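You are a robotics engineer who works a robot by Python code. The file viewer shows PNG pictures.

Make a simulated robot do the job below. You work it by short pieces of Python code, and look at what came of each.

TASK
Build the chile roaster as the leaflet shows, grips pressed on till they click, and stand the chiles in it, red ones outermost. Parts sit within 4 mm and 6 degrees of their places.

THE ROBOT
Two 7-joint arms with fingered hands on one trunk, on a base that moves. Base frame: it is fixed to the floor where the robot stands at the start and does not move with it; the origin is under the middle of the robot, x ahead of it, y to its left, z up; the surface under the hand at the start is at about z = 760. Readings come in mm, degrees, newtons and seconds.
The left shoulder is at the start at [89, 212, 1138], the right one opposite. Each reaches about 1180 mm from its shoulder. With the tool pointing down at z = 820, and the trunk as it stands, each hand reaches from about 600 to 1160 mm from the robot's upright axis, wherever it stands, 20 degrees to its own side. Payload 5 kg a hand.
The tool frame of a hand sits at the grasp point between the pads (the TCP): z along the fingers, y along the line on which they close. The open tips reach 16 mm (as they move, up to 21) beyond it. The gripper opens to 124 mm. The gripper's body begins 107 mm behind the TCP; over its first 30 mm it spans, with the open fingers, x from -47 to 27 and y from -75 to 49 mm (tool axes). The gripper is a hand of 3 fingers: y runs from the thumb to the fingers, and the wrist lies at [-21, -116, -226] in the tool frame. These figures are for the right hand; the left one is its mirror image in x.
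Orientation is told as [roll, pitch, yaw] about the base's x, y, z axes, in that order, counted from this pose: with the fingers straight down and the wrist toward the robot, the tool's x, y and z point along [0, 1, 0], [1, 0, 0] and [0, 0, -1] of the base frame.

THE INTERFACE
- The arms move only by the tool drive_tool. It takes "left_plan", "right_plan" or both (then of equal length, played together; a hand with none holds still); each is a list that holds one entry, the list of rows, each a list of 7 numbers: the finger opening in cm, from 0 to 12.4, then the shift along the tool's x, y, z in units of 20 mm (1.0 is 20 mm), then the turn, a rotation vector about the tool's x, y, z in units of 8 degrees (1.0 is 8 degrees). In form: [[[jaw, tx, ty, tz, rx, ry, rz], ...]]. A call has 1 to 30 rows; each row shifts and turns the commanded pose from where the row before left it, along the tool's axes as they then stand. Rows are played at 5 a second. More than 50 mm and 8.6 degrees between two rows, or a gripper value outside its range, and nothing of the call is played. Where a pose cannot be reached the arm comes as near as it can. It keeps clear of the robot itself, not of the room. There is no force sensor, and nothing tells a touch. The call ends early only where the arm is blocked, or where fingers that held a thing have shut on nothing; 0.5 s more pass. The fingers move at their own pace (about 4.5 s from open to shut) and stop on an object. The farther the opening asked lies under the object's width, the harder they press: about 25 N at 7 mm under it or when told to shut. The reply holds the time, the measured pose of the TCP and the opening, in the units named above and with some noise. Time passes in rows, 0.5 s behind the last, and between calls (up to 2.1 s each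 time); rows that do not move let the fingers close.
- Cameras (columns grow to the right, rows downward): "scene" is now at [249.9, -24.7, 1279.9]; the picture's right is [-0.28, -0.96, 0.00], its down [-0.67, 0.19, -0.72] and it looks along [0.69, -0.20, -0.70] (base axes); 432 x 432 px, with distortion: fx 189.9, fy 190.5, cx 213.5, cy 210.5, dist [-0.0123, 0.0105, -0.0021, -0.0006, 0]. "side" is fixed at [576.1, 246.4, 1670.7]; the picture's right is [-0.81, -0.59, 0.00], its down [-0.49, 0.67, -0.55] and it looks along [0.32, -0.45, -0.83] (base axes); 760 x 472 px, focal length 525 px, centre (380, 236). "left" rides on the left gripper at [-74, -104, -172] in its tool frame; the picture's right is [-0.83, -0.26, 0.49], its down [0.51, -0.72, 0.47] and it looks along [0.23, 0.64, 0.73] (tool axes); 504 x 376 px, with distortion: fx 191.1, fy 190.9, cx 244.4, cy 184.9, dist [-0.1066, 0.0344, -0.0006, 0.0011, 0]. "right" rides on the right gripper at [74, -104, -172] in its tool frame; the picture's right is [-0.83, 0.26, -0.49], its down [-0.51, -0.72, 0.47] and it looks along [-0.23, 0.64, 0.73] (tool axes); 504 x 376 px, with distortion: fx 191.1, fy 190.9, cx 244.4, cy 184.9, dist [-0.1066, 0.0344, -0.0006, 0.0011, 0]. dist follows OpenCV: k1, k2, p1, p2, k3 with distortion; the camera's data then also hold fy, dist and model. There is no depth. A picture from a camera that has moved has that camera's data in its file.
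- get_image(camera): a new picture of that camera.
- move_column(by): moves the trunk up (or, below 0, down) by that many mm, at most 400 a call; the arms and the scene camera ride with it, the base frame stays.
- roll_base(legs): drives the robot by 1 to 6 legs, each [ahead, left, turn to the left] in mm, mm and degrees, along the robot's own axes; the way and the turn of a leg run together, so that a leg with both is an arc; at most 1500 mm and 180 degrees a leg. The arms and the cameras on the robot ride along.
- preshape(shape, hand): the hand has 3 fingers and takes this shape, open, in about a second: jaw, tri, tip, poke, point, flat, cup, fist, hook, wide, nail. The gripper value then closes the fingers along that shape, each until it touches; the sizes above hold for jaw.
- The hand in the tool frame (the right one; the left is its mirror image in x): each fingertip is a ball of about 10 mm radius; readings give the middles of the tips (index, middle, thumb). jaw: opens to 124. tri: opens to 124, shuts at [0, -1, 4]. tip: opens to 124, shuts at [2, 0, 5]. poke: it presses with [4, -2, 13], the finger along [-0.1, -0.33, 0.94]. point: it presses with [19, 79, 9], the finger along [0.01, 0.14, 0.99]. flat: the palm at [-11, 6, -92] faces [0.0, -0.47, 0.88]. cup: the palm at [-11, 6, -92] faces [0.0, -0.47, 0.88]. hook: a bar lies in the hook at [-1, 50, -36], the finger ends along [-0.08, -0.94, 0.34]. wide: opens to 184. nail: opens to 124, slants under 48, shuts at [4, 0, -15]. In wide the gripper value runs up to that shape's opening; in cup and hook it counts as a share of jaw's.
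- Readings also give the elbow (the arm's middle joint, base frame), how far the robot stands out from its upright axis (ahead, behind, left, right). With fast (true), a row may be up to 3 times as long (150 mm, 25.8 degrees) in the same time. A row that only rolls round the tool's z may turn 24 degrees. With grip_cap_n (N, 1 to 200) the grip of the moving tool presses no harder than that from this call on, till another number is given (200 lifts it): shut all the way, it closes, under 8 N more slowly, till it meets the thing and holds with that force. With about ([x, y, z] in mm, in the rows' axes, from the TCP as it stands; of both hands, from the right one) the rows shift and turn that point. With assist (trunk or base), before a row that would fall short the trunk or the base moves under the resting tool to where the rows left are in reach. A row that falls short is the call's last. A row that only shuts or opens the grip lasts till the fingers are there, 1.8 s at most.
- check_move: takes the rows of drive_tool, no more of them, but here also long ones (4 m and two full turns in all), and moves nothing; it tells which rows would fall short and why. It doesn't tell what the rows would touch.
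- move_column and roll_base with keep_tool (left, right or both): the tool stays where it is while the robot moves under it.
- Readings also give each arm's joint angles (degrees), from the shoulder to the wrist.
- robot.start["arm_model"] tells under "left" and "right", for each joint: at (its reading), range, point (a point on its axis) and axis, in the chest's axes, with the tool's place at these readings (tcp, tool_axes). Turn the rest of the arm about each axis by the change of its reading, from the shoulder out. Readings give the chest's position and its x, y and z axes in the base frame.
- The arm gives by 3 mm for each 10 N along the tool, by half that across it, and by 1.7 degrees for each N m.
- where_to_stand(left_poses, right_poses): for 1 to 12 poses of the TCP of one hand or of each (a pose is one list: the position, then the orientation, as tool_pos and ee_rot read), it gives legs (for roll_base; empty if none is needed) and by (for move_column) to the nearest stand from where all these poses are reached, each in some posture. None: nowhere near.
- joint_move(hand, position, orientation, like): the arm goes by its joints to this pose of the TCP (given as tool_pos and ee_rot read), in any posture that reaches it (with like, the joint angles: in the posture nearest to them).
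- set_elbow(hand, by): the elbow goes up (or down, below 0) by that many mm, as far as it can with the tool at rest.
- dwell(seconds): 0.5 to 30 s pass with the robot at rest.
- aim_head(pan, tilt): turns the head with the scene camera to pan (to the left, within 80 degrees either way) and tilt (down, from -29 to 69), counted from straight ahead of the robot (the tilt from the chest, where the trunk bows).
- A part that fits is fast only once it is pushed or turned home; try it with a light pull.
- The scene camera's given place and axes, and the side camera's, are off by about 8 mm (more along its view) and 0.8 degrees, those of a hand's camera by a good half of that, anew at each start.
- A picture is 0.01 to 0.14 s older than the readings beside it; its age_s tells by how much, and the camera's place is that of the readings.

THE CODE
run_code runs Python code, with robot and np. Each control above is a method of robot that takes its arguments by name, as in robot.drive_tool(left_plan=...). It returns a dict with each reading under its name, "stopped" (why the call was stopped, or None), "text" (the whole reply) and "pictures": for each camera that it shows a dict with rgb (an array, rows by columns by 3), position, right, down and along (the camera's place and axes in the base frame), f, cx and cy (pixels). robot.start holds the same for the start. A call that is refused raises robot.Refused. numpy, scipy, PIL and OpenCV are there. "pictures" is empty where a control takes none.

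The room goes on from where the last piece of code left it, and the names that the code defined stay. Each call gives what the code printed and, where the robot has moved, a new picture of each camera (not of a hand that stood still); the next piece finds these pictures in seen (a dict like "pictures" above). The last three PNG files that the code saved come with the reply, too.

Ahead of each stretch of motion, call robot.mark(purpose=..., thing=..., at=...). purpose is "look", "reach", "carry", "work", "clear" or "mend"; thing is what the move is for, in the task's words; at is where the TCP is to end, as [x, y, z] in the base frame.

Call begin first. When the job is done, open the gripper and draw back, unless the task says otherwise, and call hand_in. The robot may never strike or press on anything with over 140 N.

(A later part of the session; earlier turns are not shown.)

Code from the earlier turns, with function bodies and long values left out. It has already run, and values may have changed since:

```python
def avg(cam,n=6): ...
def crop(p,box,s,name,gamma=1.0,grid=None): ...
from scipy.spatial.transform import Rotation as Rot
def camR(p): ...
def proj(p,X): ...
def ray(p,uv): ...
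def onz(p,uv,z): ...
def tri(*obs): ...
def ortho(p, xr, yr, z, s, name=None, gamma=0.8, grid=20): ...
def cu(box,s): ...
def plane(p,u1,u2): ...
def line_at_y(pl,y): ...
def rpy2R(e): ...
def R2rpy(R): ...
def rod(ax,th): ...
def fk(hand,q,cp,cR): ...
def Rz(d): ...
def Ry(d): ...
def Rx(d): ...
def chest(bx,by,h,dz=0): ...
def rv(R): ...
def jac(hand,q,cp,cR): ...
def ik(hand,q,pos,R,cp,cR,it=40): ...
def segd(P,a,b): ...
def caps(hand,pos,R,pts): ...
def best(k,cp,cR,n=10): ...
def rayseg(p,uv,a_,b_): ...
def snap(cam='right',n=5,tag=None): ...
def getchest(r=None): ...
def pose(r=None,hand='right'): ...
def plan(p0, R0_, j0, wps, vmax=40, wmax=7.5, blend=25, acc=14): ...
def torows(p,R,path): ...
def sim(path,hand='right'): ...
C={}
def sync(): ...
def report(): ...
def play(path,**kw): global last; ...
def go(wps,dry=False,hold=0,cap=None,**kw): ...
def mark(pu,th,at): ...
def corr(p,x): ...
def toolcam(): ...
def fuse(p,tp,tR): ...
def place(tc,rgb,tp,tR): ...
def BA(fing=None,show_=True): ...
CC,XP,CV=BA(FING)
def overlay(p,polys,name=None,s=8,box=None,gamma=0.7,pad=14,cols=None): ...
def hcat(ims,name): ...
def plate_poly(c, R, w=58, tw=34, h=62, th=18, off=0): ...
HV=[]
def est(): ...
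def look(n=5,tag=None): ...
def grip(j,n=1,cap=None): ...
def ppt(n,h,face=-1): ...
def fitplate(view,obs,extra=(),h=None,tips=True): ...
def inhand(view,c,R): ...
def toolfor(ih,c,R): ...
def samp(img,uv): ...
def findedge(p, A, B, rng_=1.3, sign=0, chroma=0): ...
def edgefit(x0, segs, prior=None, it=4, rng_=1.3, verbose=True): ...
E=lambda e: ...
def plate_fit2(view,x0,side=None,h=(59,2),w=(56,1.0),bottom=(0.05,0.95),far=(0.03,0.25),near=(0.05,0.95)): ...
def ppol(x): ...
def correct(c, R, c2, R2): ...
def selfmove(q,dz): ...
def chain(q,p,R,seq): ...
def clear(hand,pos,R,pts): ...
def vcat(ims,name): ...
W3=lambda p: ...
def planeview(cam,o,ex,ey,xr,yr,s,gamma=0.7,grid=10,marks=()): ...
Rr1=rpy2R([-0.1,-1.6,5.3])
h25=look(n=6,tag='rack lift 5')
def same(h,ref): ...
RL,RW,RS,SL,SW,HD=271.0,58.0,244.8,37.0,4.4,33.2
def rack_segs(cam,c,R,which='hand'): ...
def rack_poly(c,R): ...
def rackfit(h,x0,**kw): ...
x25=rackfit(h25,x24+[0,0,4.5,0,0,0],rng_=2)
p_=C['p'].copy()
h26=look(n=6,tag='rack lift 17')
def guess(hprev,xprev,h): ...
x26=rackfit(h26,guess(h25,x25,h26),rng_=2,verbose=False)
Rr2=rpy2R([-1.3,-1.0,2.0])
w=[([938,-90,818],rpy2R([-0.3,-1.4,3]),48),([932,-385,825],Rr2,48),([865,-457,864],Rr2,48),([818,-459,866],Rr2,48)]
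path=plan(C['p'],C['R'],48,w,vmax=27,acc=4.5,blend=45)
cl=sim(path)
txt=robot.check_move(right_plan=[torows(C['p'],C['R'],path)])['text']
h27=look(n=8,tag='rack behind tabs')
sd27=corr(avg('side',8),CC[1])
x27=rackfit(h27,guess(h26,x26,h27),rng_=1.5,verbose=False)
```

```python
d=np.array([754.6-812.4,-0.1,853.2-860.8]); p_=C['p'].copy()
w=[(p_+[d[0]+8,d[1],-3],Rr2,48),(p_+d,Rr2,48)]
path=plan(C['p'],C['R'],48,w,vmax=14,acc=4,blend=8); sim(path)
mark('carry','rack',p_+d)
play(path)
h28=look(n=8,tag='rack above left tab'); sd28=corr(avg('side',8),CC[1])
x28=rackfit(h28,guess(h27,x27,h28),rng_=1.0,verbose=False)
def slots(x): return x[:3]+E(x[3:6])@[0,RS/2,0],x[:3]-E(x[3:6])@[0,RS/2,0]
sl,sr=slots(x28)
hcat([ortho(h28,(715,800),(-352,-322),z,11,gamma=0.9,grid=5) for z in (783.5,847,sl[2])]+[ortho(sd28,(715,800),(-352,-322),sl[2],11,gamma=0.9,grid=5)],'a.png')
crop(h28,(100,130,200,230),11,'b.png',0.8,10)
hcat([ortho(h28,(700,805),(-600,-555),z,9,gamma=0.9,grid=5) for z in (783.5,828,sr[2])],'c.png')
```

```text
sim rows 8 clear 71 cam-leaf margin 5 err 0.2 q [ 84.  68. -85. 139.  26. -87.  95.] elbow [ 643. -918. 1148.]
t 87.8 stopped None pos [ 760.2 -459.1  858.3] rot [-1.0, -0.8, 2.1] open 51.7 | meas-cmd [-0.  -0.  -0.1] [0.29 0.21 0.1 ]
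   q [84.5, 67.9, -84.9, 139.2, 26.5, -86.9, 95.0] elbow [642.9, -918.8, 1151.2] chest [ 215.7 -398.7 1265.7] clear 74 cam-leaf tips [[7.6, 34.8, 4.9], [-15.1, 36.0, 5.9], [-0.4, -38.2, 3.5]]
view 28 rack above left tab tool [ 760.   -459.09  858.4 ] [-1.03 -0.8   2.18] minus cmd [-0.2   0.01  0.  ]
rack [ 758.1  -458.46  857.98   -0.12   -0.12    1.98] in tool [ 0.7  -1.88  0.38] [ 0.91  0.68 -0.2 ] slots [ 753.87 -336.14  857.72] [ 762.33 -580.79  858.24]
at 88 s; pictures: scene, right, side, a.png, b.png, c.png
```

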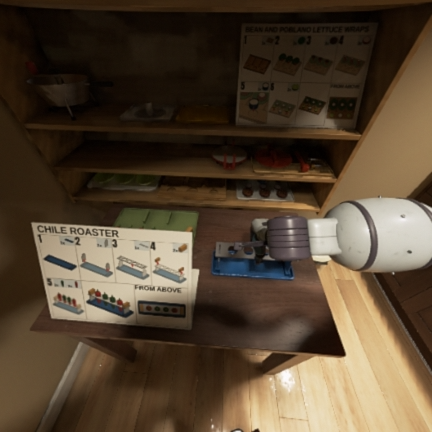

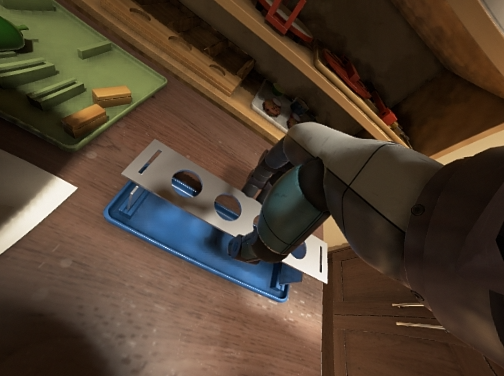

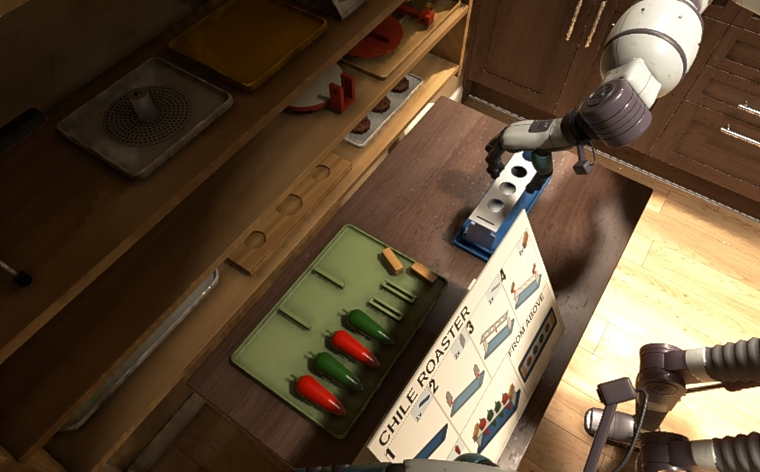

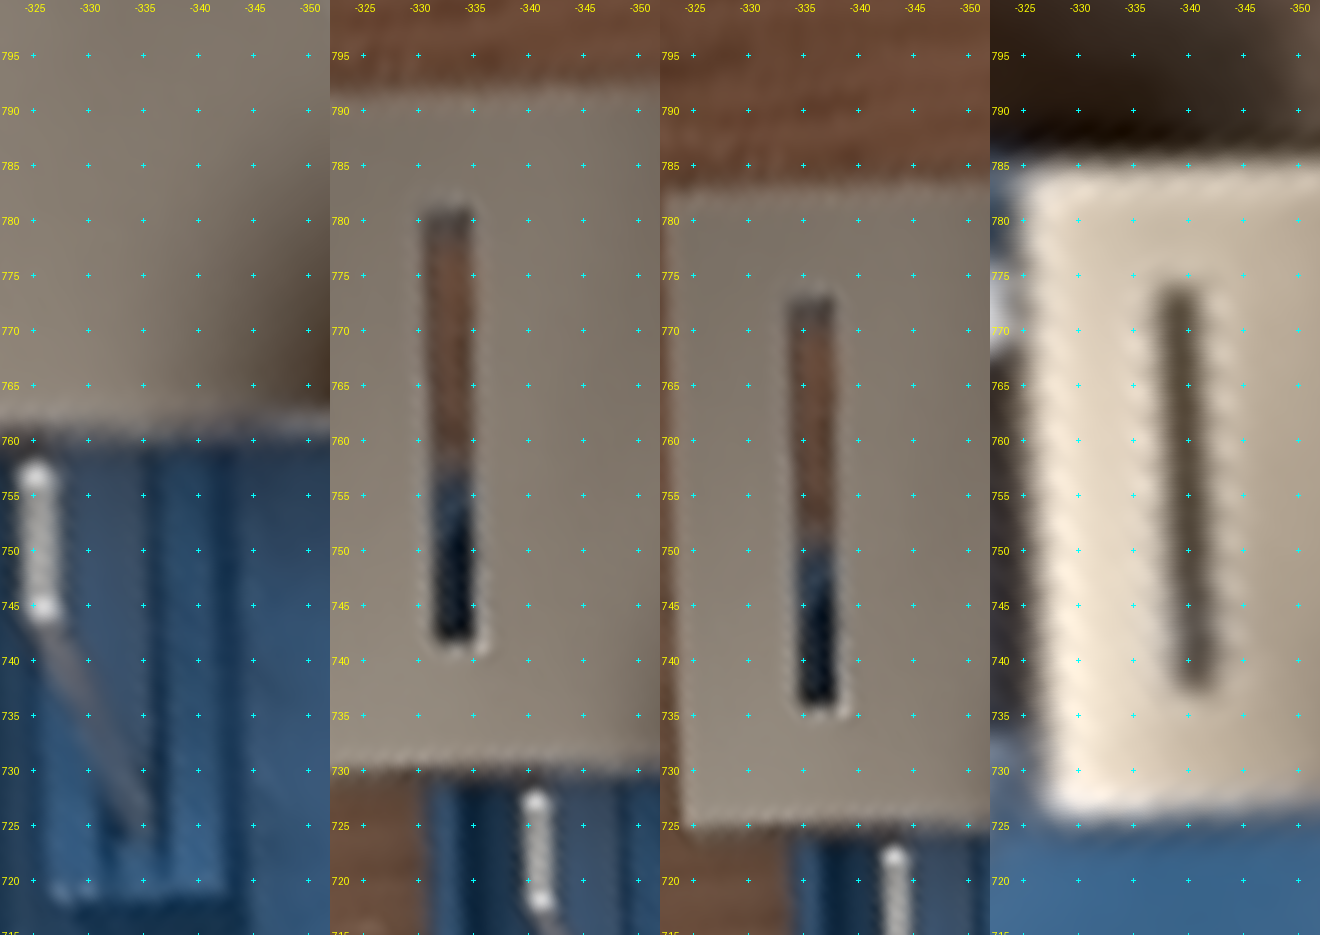

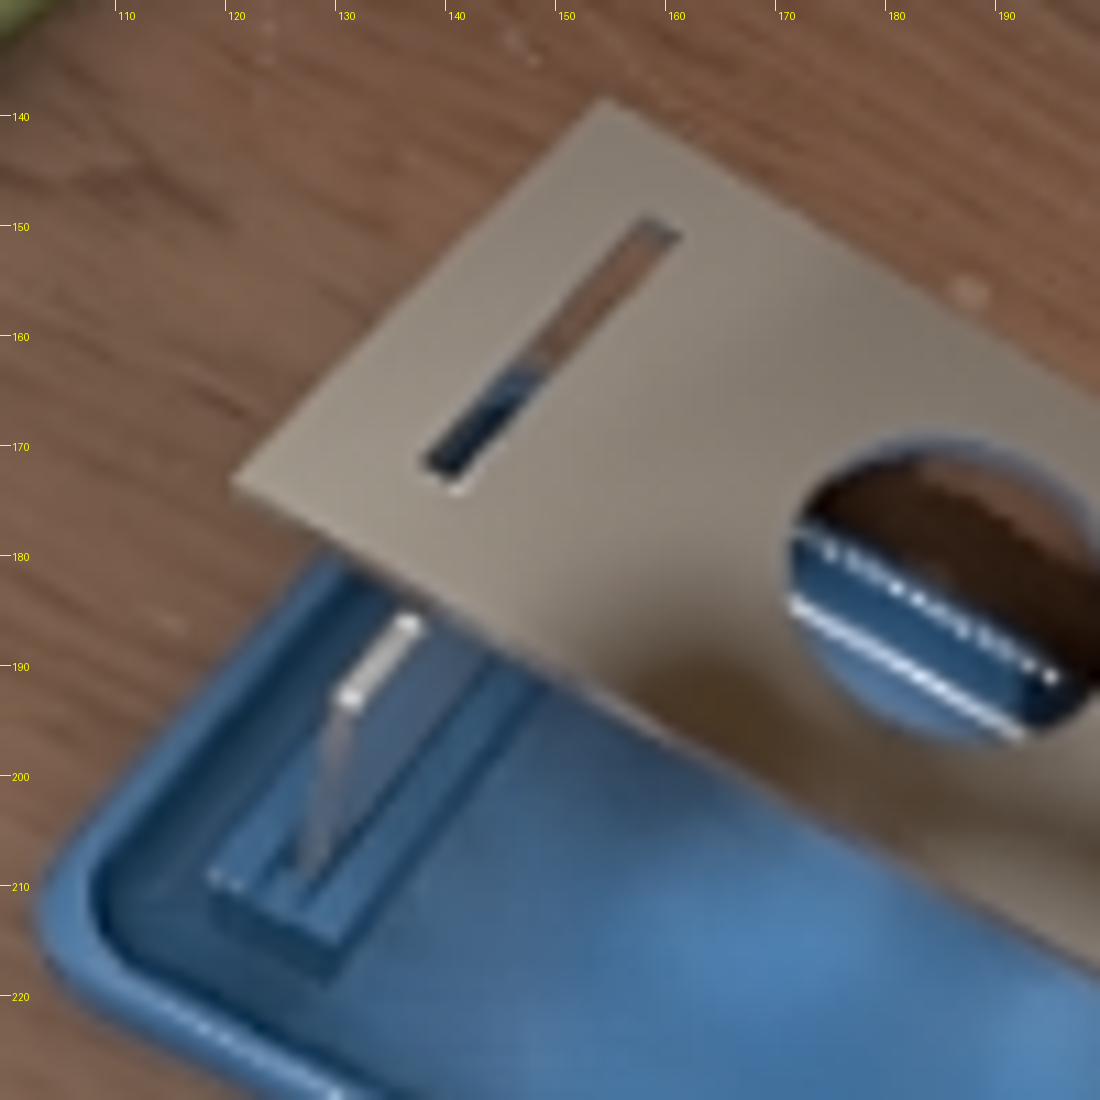

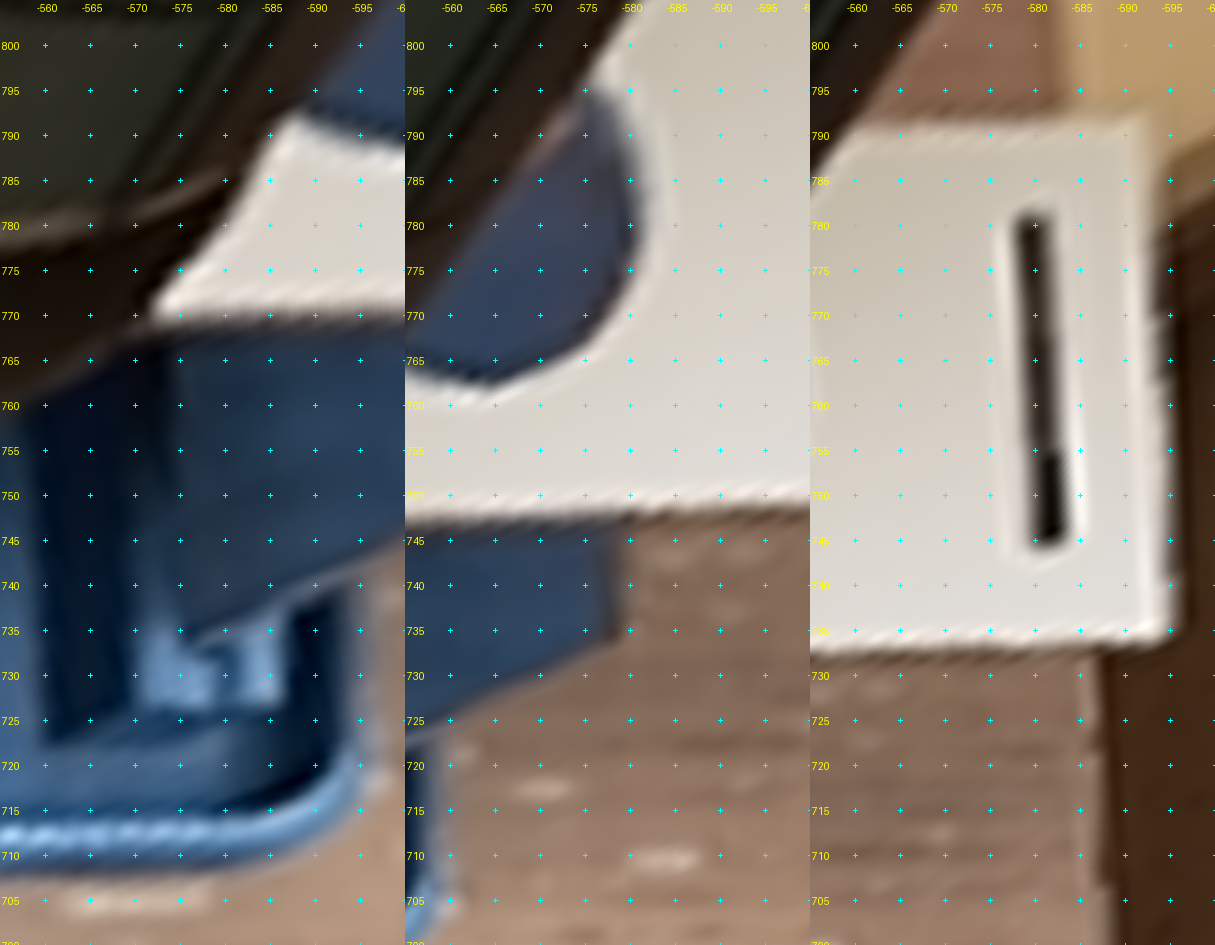

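```python
Rk=E(x28[3:6])
tp_,tR_=correct(sl,Rk,[754.3,-336.3,851.8],E([-2.1,-0.4,2.0])); print(tp_,R2rpy(tR_))
mark('carry','rack',tp_)
go([(tp_,tR_,48)],vmax=2,wmax=0.8,acc=2)
h29=look(n=8,tag='rack left near'); sd_=corr(avg('side',8),CC[1])
x29=rackfit(h29,guess(h28,x28,h29),rng_=1.3,verbose=False); sl,sr=slots(x29)
hcat([ortho(h29,(715,800),(-352,-322),z,11,gamma=0.9,grid=5) for z in (783.5,828.5,847,sl[2])],'a.png')
```

```text
[ 760.64 -459.17  856.74] [-3.28 -1.28  2.05]
t 89.0 stopped None pos [ 762.8 -460.3  856. ] rot [-3.4, -1.2, 2.1] open 51.7 | meas-cmd [ 2.16 -1.13 -0.74] [-0.12  0.07  0.05]
   q [84.6, 66.6, -85.3, 138.9, 26.0, -89.5, 94.2] elbow [645.9, -909.4, 1142.7] chest [ 215.7 -398.6 1265.7] clear 68 cam-leaf tips [[7.6, 34.8, 4.9], [-15.1, 36.0, 5.9], [-0.4, -38.2, 3.5]]
view 29 rack left near tool [ 761.89 -459.99  855.29] [-3.38 -1.16  2.11] minus cmd [ 1.25 -0.83 -1.45]
rack [ 760.13 -459.33  854.6    -2.57   -0.62    1.79] in tool [ 0.77 -1.74  0.6 ] [ 0.8   0.56 -0.3 ] slots [ 756.38 -337.11  849.11] [ 763.88 -581.55  860.1 ]
at 89 s; pictures: scene, side, a.png
```

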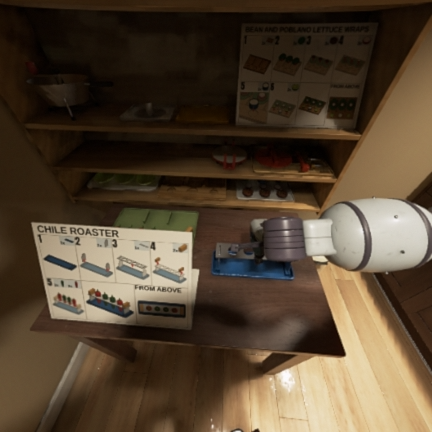

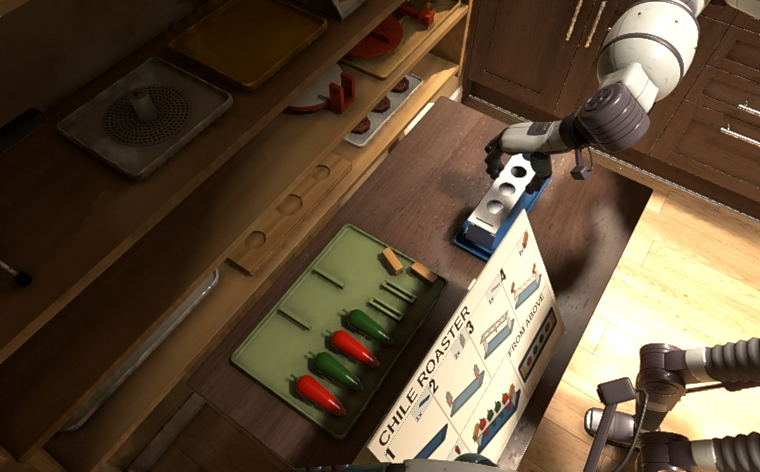

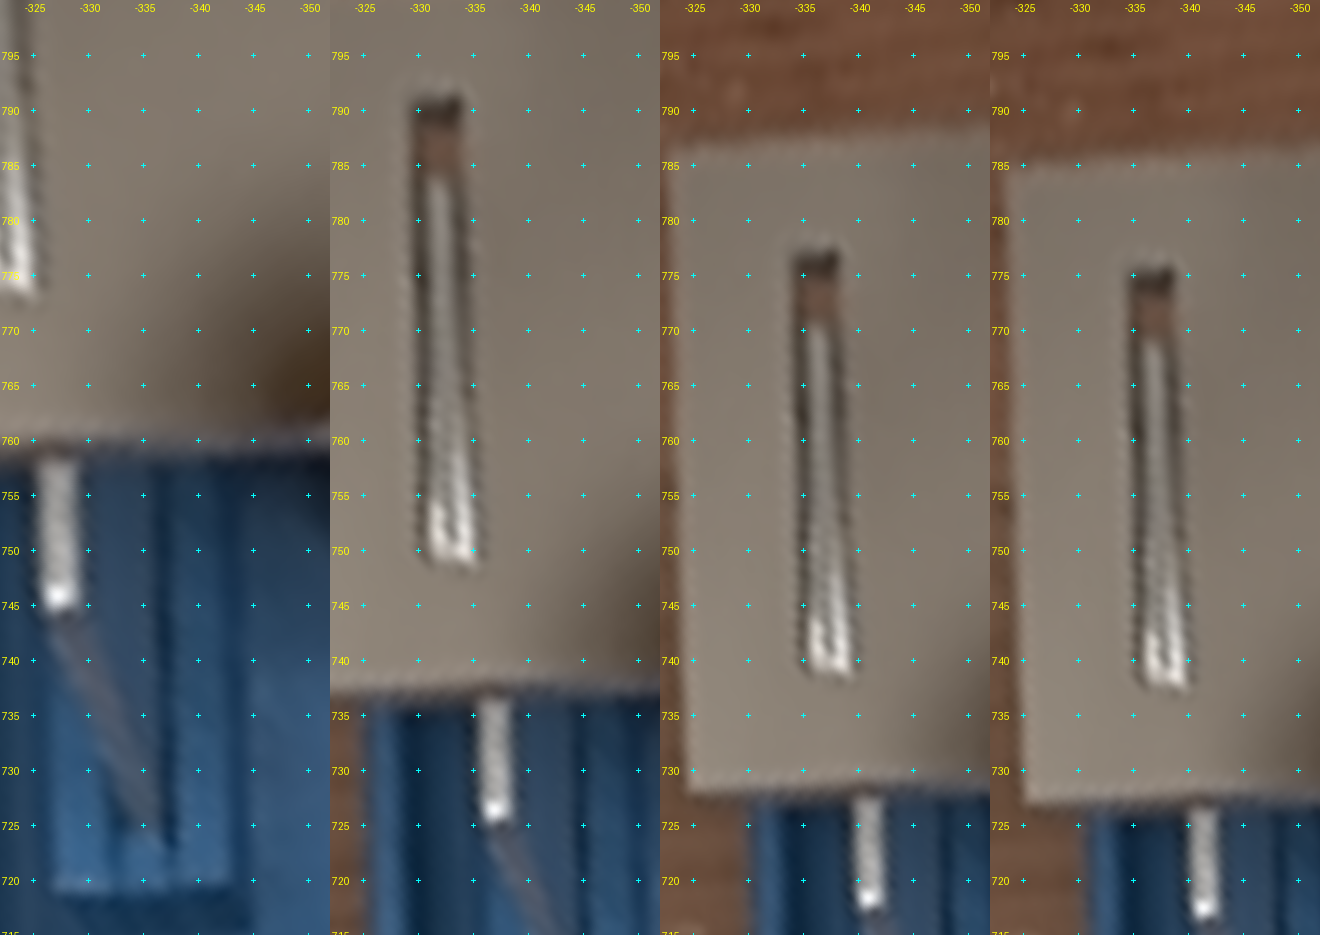

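```python
Rk=E(x29[3:6]); Rk2=Rz(0.15)@Rk
path=[correct(sl,Rk,sl+d_,Rk2)+(48,) for d_ in ([-1.0,0,-0.3],[-1.5,0,-1.5],[-1.5,0.2,-3],[-1.5,0.8,-4.5],[-1.5,2,-5.5],[-1.5,3.2,-6],[-1.5,3.8,-6])]
mark('carry','rack',path[-1][0])
play(path)
h30=look(n=8,tag='rack left engaged'); sd_=corr(avg('side',8),CC[1])
x30=rackfit(h30,guess(h29,x29,h30),rng_=1.3,verbose=False); sl,sr=slots(x30)
hcat([ortho(h30,(715,800),(-350,-320),z,11,gamma=0.9,grid=5) for z in (783.5,828.5,847,sl[2])],'a.png')
hcat([ortho(h30,(715,805),(-600,-560),z,11,gamma=0.8,grid=5) for z in (783.5,828,sr[2])],'c.png')
```

```text
t 90.7 stopped None pos [ 759.3 -456.   850.3] rot [-3.3, -1.2, 2.3] open 51.7 | meas-cmd [-0.16 -0.65 -0.44] [-0.02  0.08  0.1 ]
   q [84.1, 65.8, -85.4, 138.5, 25.3, -89.8, 94.6] elbow [649.8, -907.0, 1141.0] chest [ 215.8 -398.6 1265.7] clear 64 cam-leaf tips [[7.6, 34.8, 4.9], [-15.1, 36.0, 5.9], [-0.4, -38.2, 3.5]]
view 30 rack left engaged tool [ 759.65 -455.82  849.72] [-3.31 -1.25  2.24] minus cmd [ 0.19 -0.46 -1.02]
rack [ 757.88 -455.28  849.2    -1.19   -0.64    1.89] in tool [ 0.63 -1.76  0.45] [ 2.11  0.63 -0.32] slots [ 753.87 -332.98  846.66] [ 761.9  -577.59  851.74]
at 91 s; pictures: scene, right, side, a.png, c.png
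```

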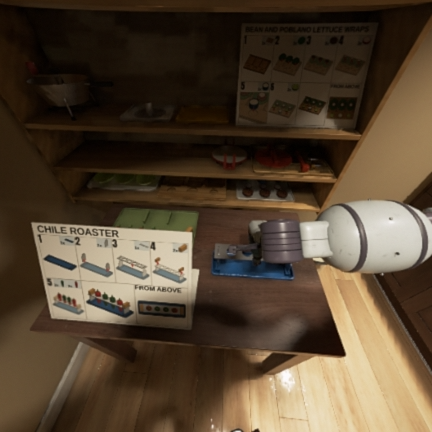

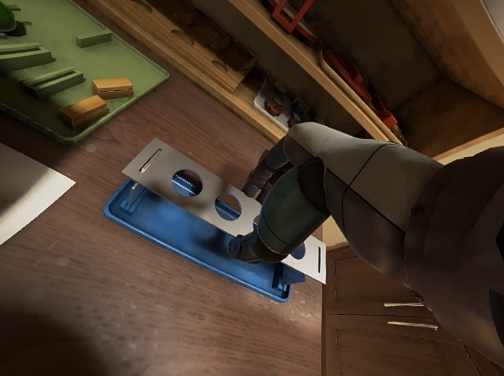

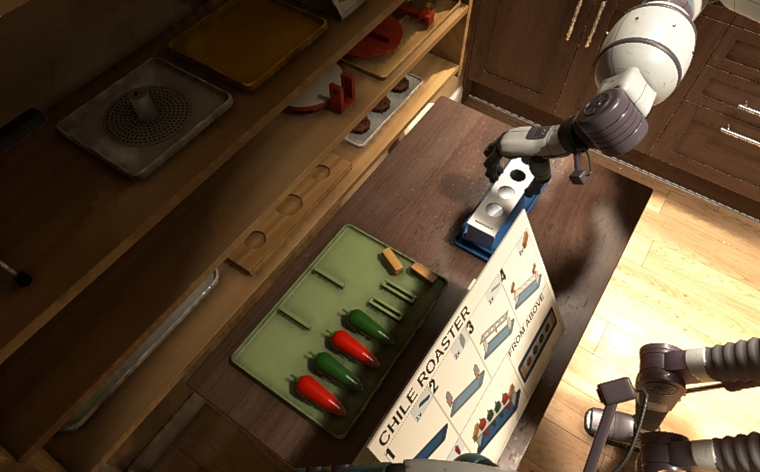

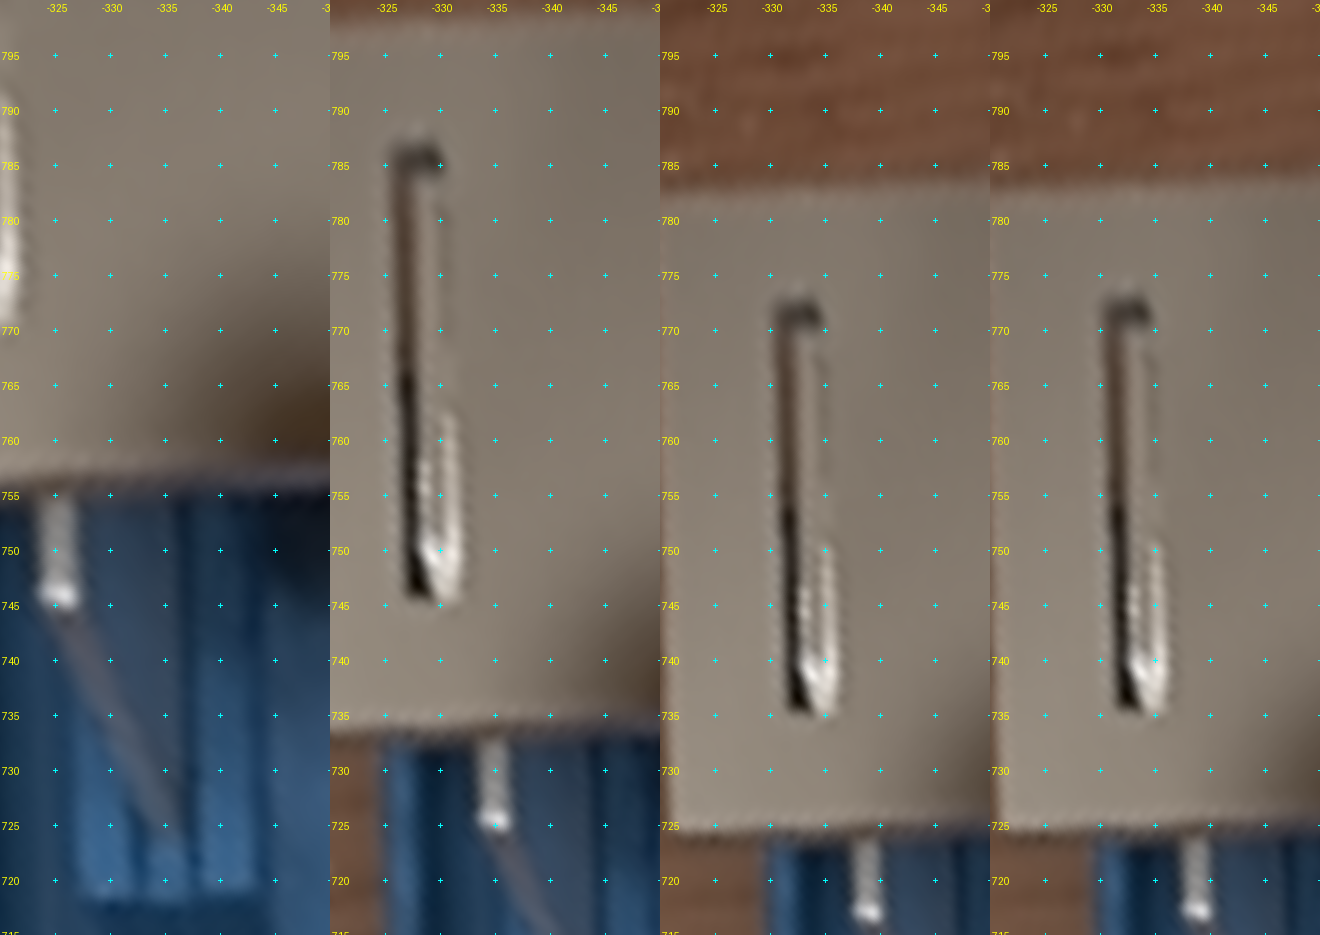

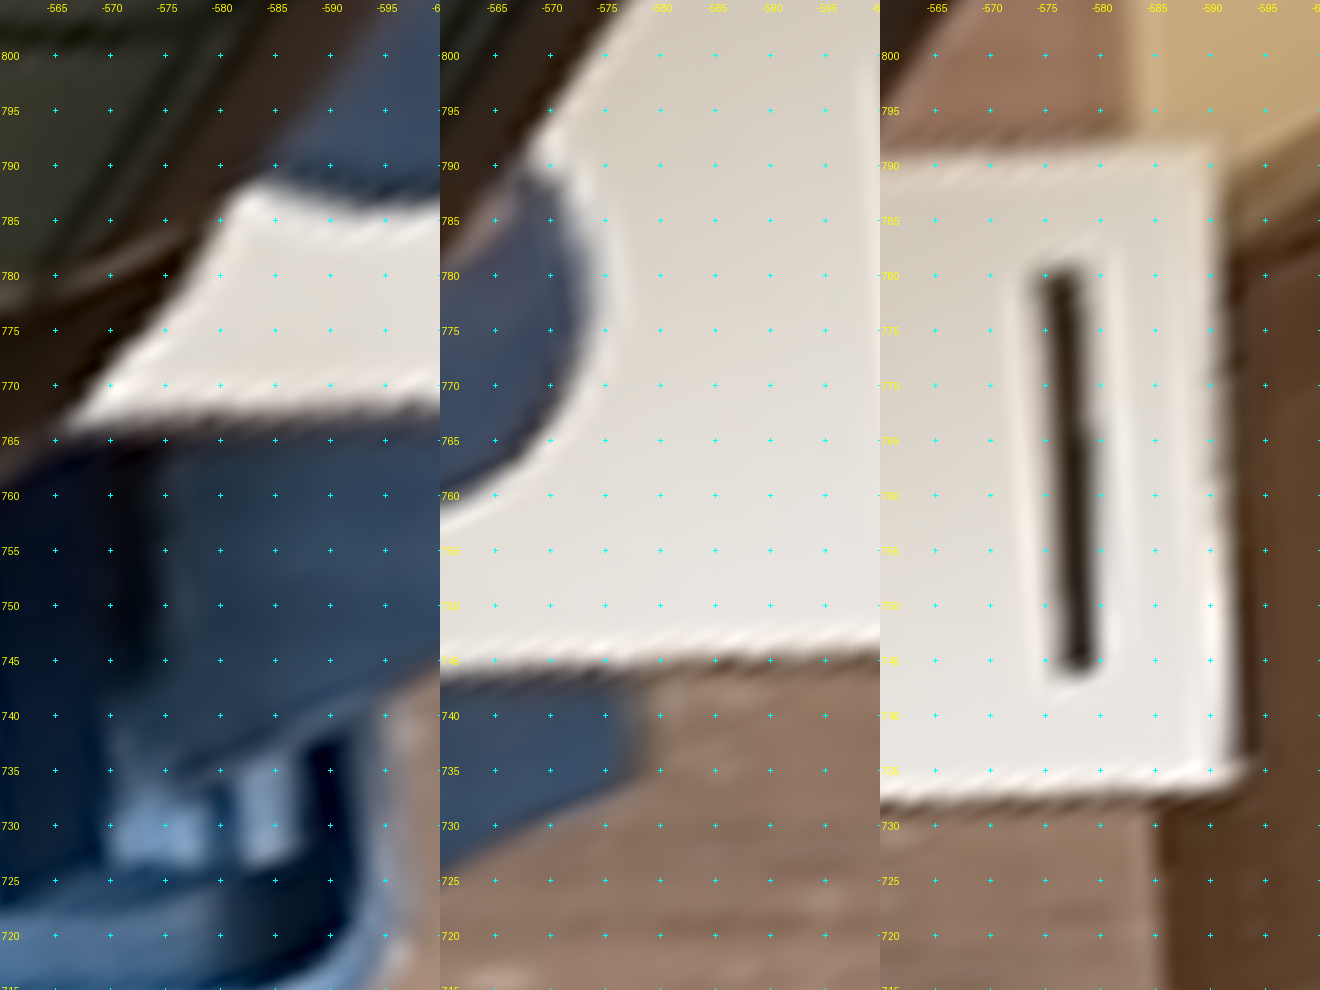

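```python
p_=C['p'].copy(); R_=C['R']
path=[(p_+d_,R_,48) for d_ in ([0.5,-0.3,-0.5],[0.5,-0.3,-1.5],[0.5,-0.3,-2.5],[0.5,-0.3,-3.5],[0.5,-0.3,-4.5])]
mark('carry','rack',path[-1][0])
play(path)
h31=look(n=8,tag='rack right engaging'); sd_=corr(avg('side',8),CC[1])
x31=rackfit(h31,guess(h30,x30,h31),rng_=2,verbose=False); sl,sr=slots(x31)
overlay(h31,rack_poly(x31[:3],E(x31[3:6]))[:1],'c.png',s=6,pad=8)
```

```text
t 91.9 stopped None pos [ 759.9 -455.3  845.3] rot [-3.3, -1.2, 2.3] open 51.7 | meas-cmd [-0.06  0.35 -0.94] [-0.02  0.08  0.1 ]
   q [83.7, 65.6, -85.6, 138.2, 24.8, -89.5, 94.7] elbow [652.5, -905.7, 1133.7] chest [ 215.7 -398.6 1265.6] clear 63 cam-leaf tips [[7.6, 34.8, 4.9], [-15.1, 36.0, 5.9], [-0.4, -38.2, 3.5]]
view 31 rack right engaging tool [ 760.   -455.53  845.01] [-3.33 -1.17  2.26] minus cmd [ 0.04  0.12 -1.23]
rack [ 758.2  -454.94  844.47   -2.07   -0.79    1.96] in tool [ 0.69 -1.78  0.47] [ 1.25  0.39 -0.28] slots [ 754.09 -332.69  840.04] [ 762.32 -577.19  848.89]
at 92 s; pictures: scene, right, side, c.png
```

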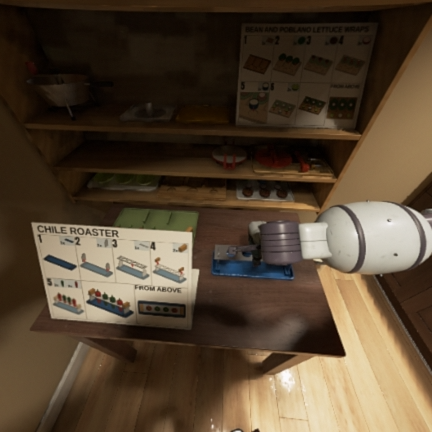

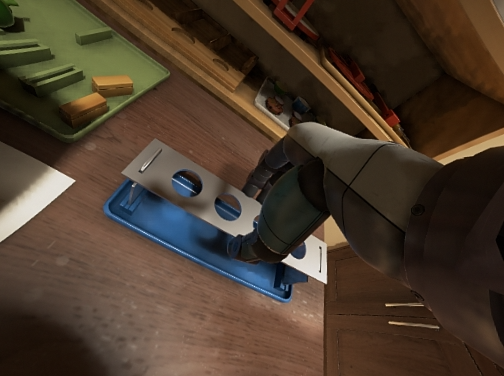

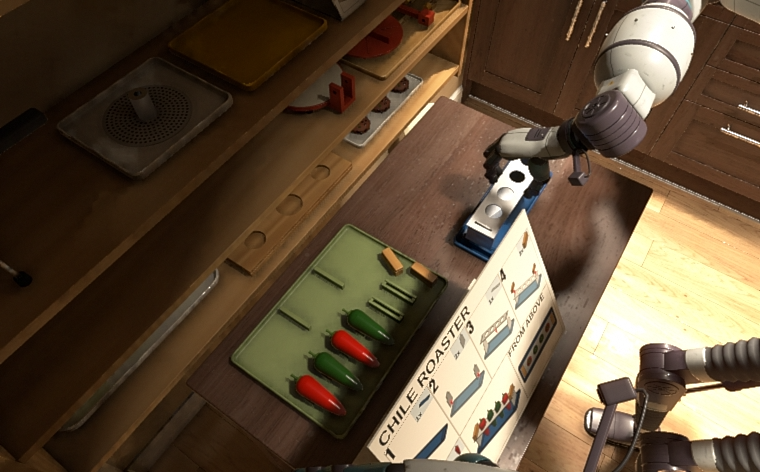

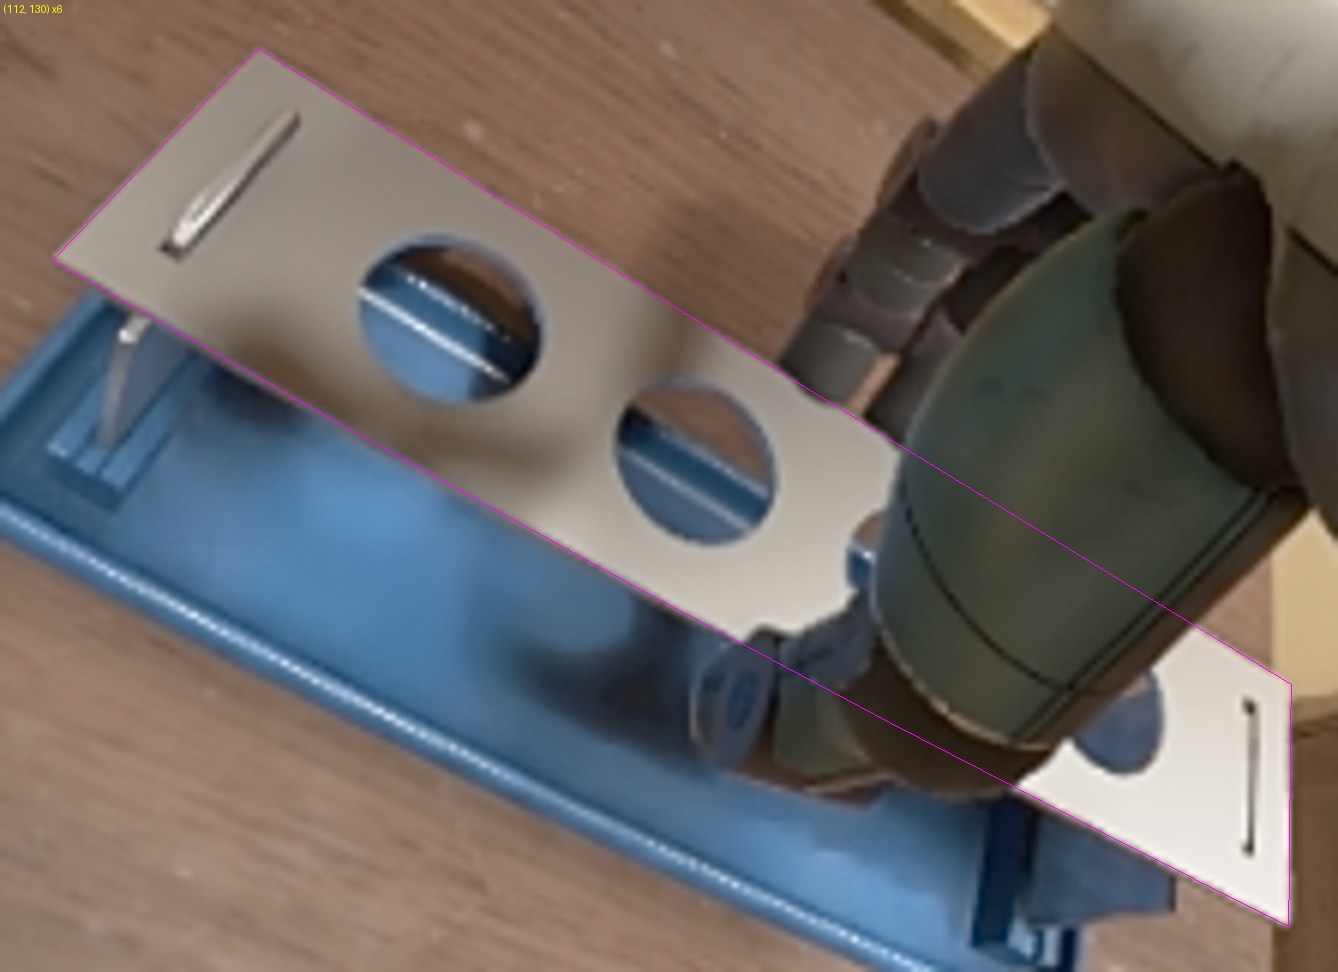

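```python
p_=C['p'].copy(); R_=C['R']
mark('carry','rack',p_+[0,-0.3,-6])
go([(p_+[0,-0.3,-6],Rx(1.4)@R_,48)],vmax=1.5,wmax=0.5,acc=1.5)
h32=look(n=8,tag='rack both'); sd_=corr(avg('side',8),CC[1])
x32=rackfit(h32,guess(h31,x31,h32),rng_=2.5,verbose=False); sl,sr=slots(x32)
overlay(h32,rack_poly(x32[:3],E(x32[3:6]))[:1],'c.png',s=6,pad=8)
```

```text
t 93.2 stopped None pos [ 761.1 -457.   839.5] rot [-2.1, -1.0, 2.1] open 52.3 | meas-cmd [ 1.14 -1.05 -0.74] [-0.23  0.32 -0.07]
   q [82.8, 66.3, -85.6, 137.8, 24.0, -87.5, 95.3] elbow [648.7, -912.7, 1135.3] chest [ 215.7 -398.7 1265.6] clear 67 cam-leaf tips [[8.5, 34.6, 5.4], [-15.4, 35.6, 5.7], [-0.7, -39.3, 4.0]]
view 32 rack both tool [ 761.03 -457.27  838.94] [-2.14 -1.03  2.08] minus cmd [ 1.08 -1.32 -1.3 ]
rack [ 759.02 -456.46  838.47   -2.49   -1.      1.61] in tool [ 0.9  -1.99  0.4 ] [-0.35  0.06 -0.47] slots [ 755.67 -334.22  833.15] [ 762.36 -578.7   843.78]
at 93 s; pictures: scene, right, side, c.png
```

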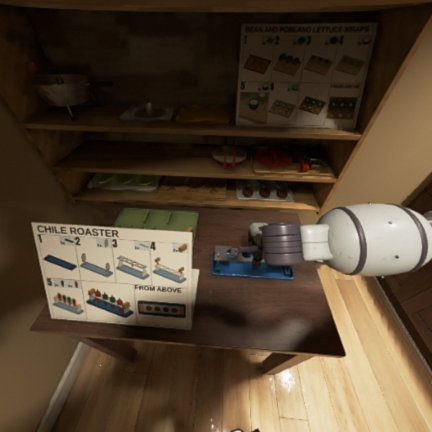

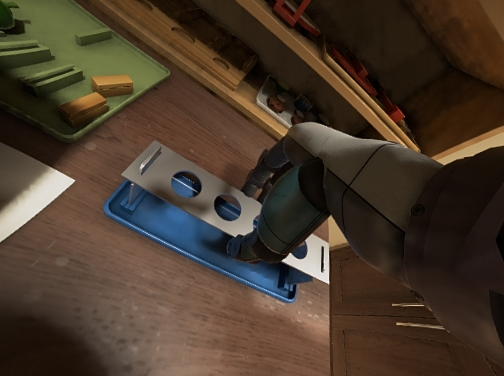

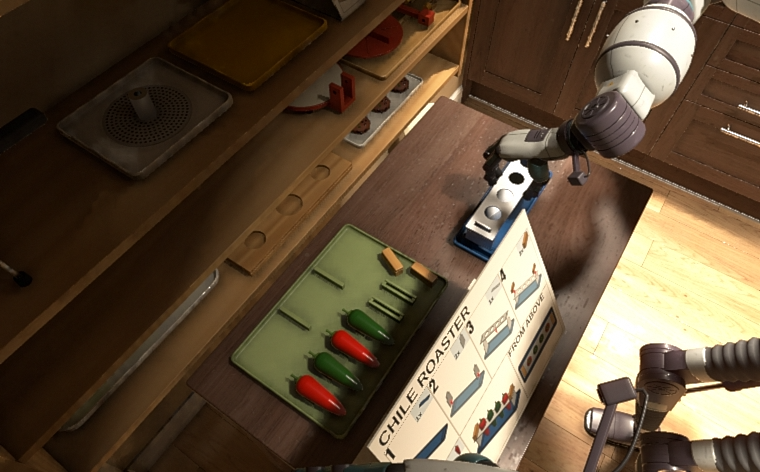

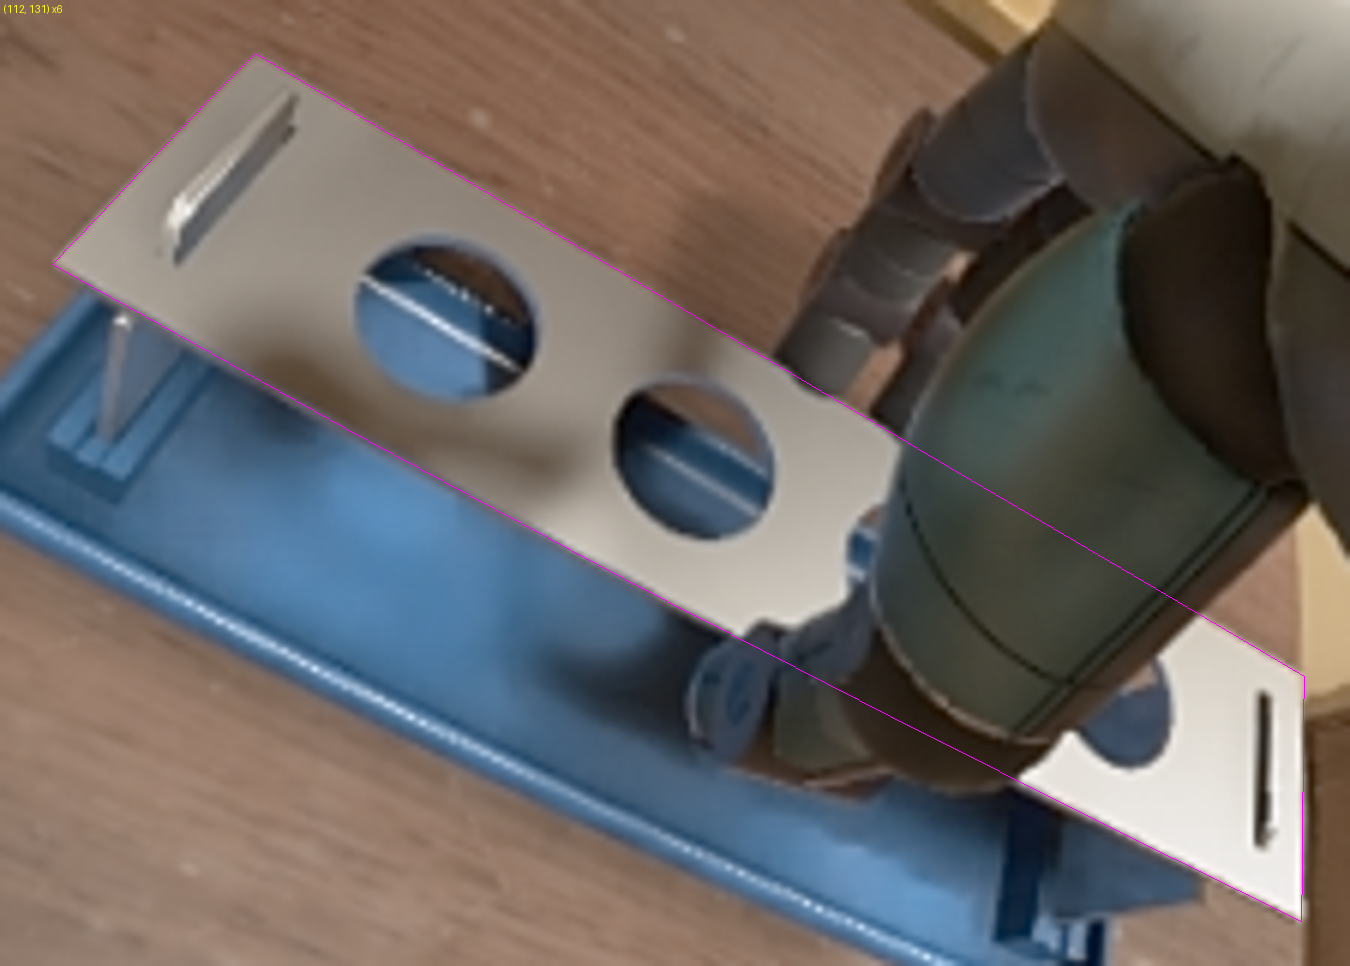

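```python
p_=C['p'].copy(); R_=C['R']
mark('carry','rack',p_+[-0.4,0.6,-7.5])
go([(p_+[-0.4,0.6,-7.5],Rz(0.2)@Rx(1.8)@R_,48)],vmax=1.8,wmax=0.5,acc=1.5)
h33=look(n=8,tag='rack down'); sd_=corr(avg('side',8),CC[1])
g0=guess(h32,x32,h33); g0[3]=-0.3
x33=rackfit(h33,g0,rng_=2.5,verbose=False); sl,sr=slots(x33)
overlay(h33,rack_poly(x33[:3],E(x33[3:6]))[:1],'c.png',s=6,pad=8)
hcat([ortho(p,(760,905),(-225,-165),790,6.5,gamma=0.7,grid=10) for p in (h33,HV[0],sd_)],'a.png')
```

```text
t 94.5 stopped None pos [ 760.7 -455.7  832.7] rot [-0.3, -1.2, 2.1] open 52.2 | meas-cmd [ 1.14 -0.35 -0.04] [-0.23  0.19 -0.23]
   q [81.7, 67.0, -85.6, 137.6, 22.6, -85.1, 96.4] elbow [640.5, -917.0, 1135.4] chest [ 215.7 -398.6 1265.6] clear 71 cam-leaf tips [[8.5, 34.6, 5.4], [-15.4, 35.6, 5.7], [-0.7, -39.3, 4.0]]
view 33 rack down tool [ 760.08 -455.22  832.67] [-0.29 -1.24  2.12] minus cmd [ 0.52  0.13 -0.06]
rack [ 757.99 -454.34  832.25   -0.81   -1.46    1.69] in tool [ 0.96 -2.06  0.37] [-0.53 -0.22 -0.43] slots [ 754.42 -332.01  830.52] [ 761.56 -576.68  833.98]
at 95 s; pictures: scene, right, side, c.png, a.png
```

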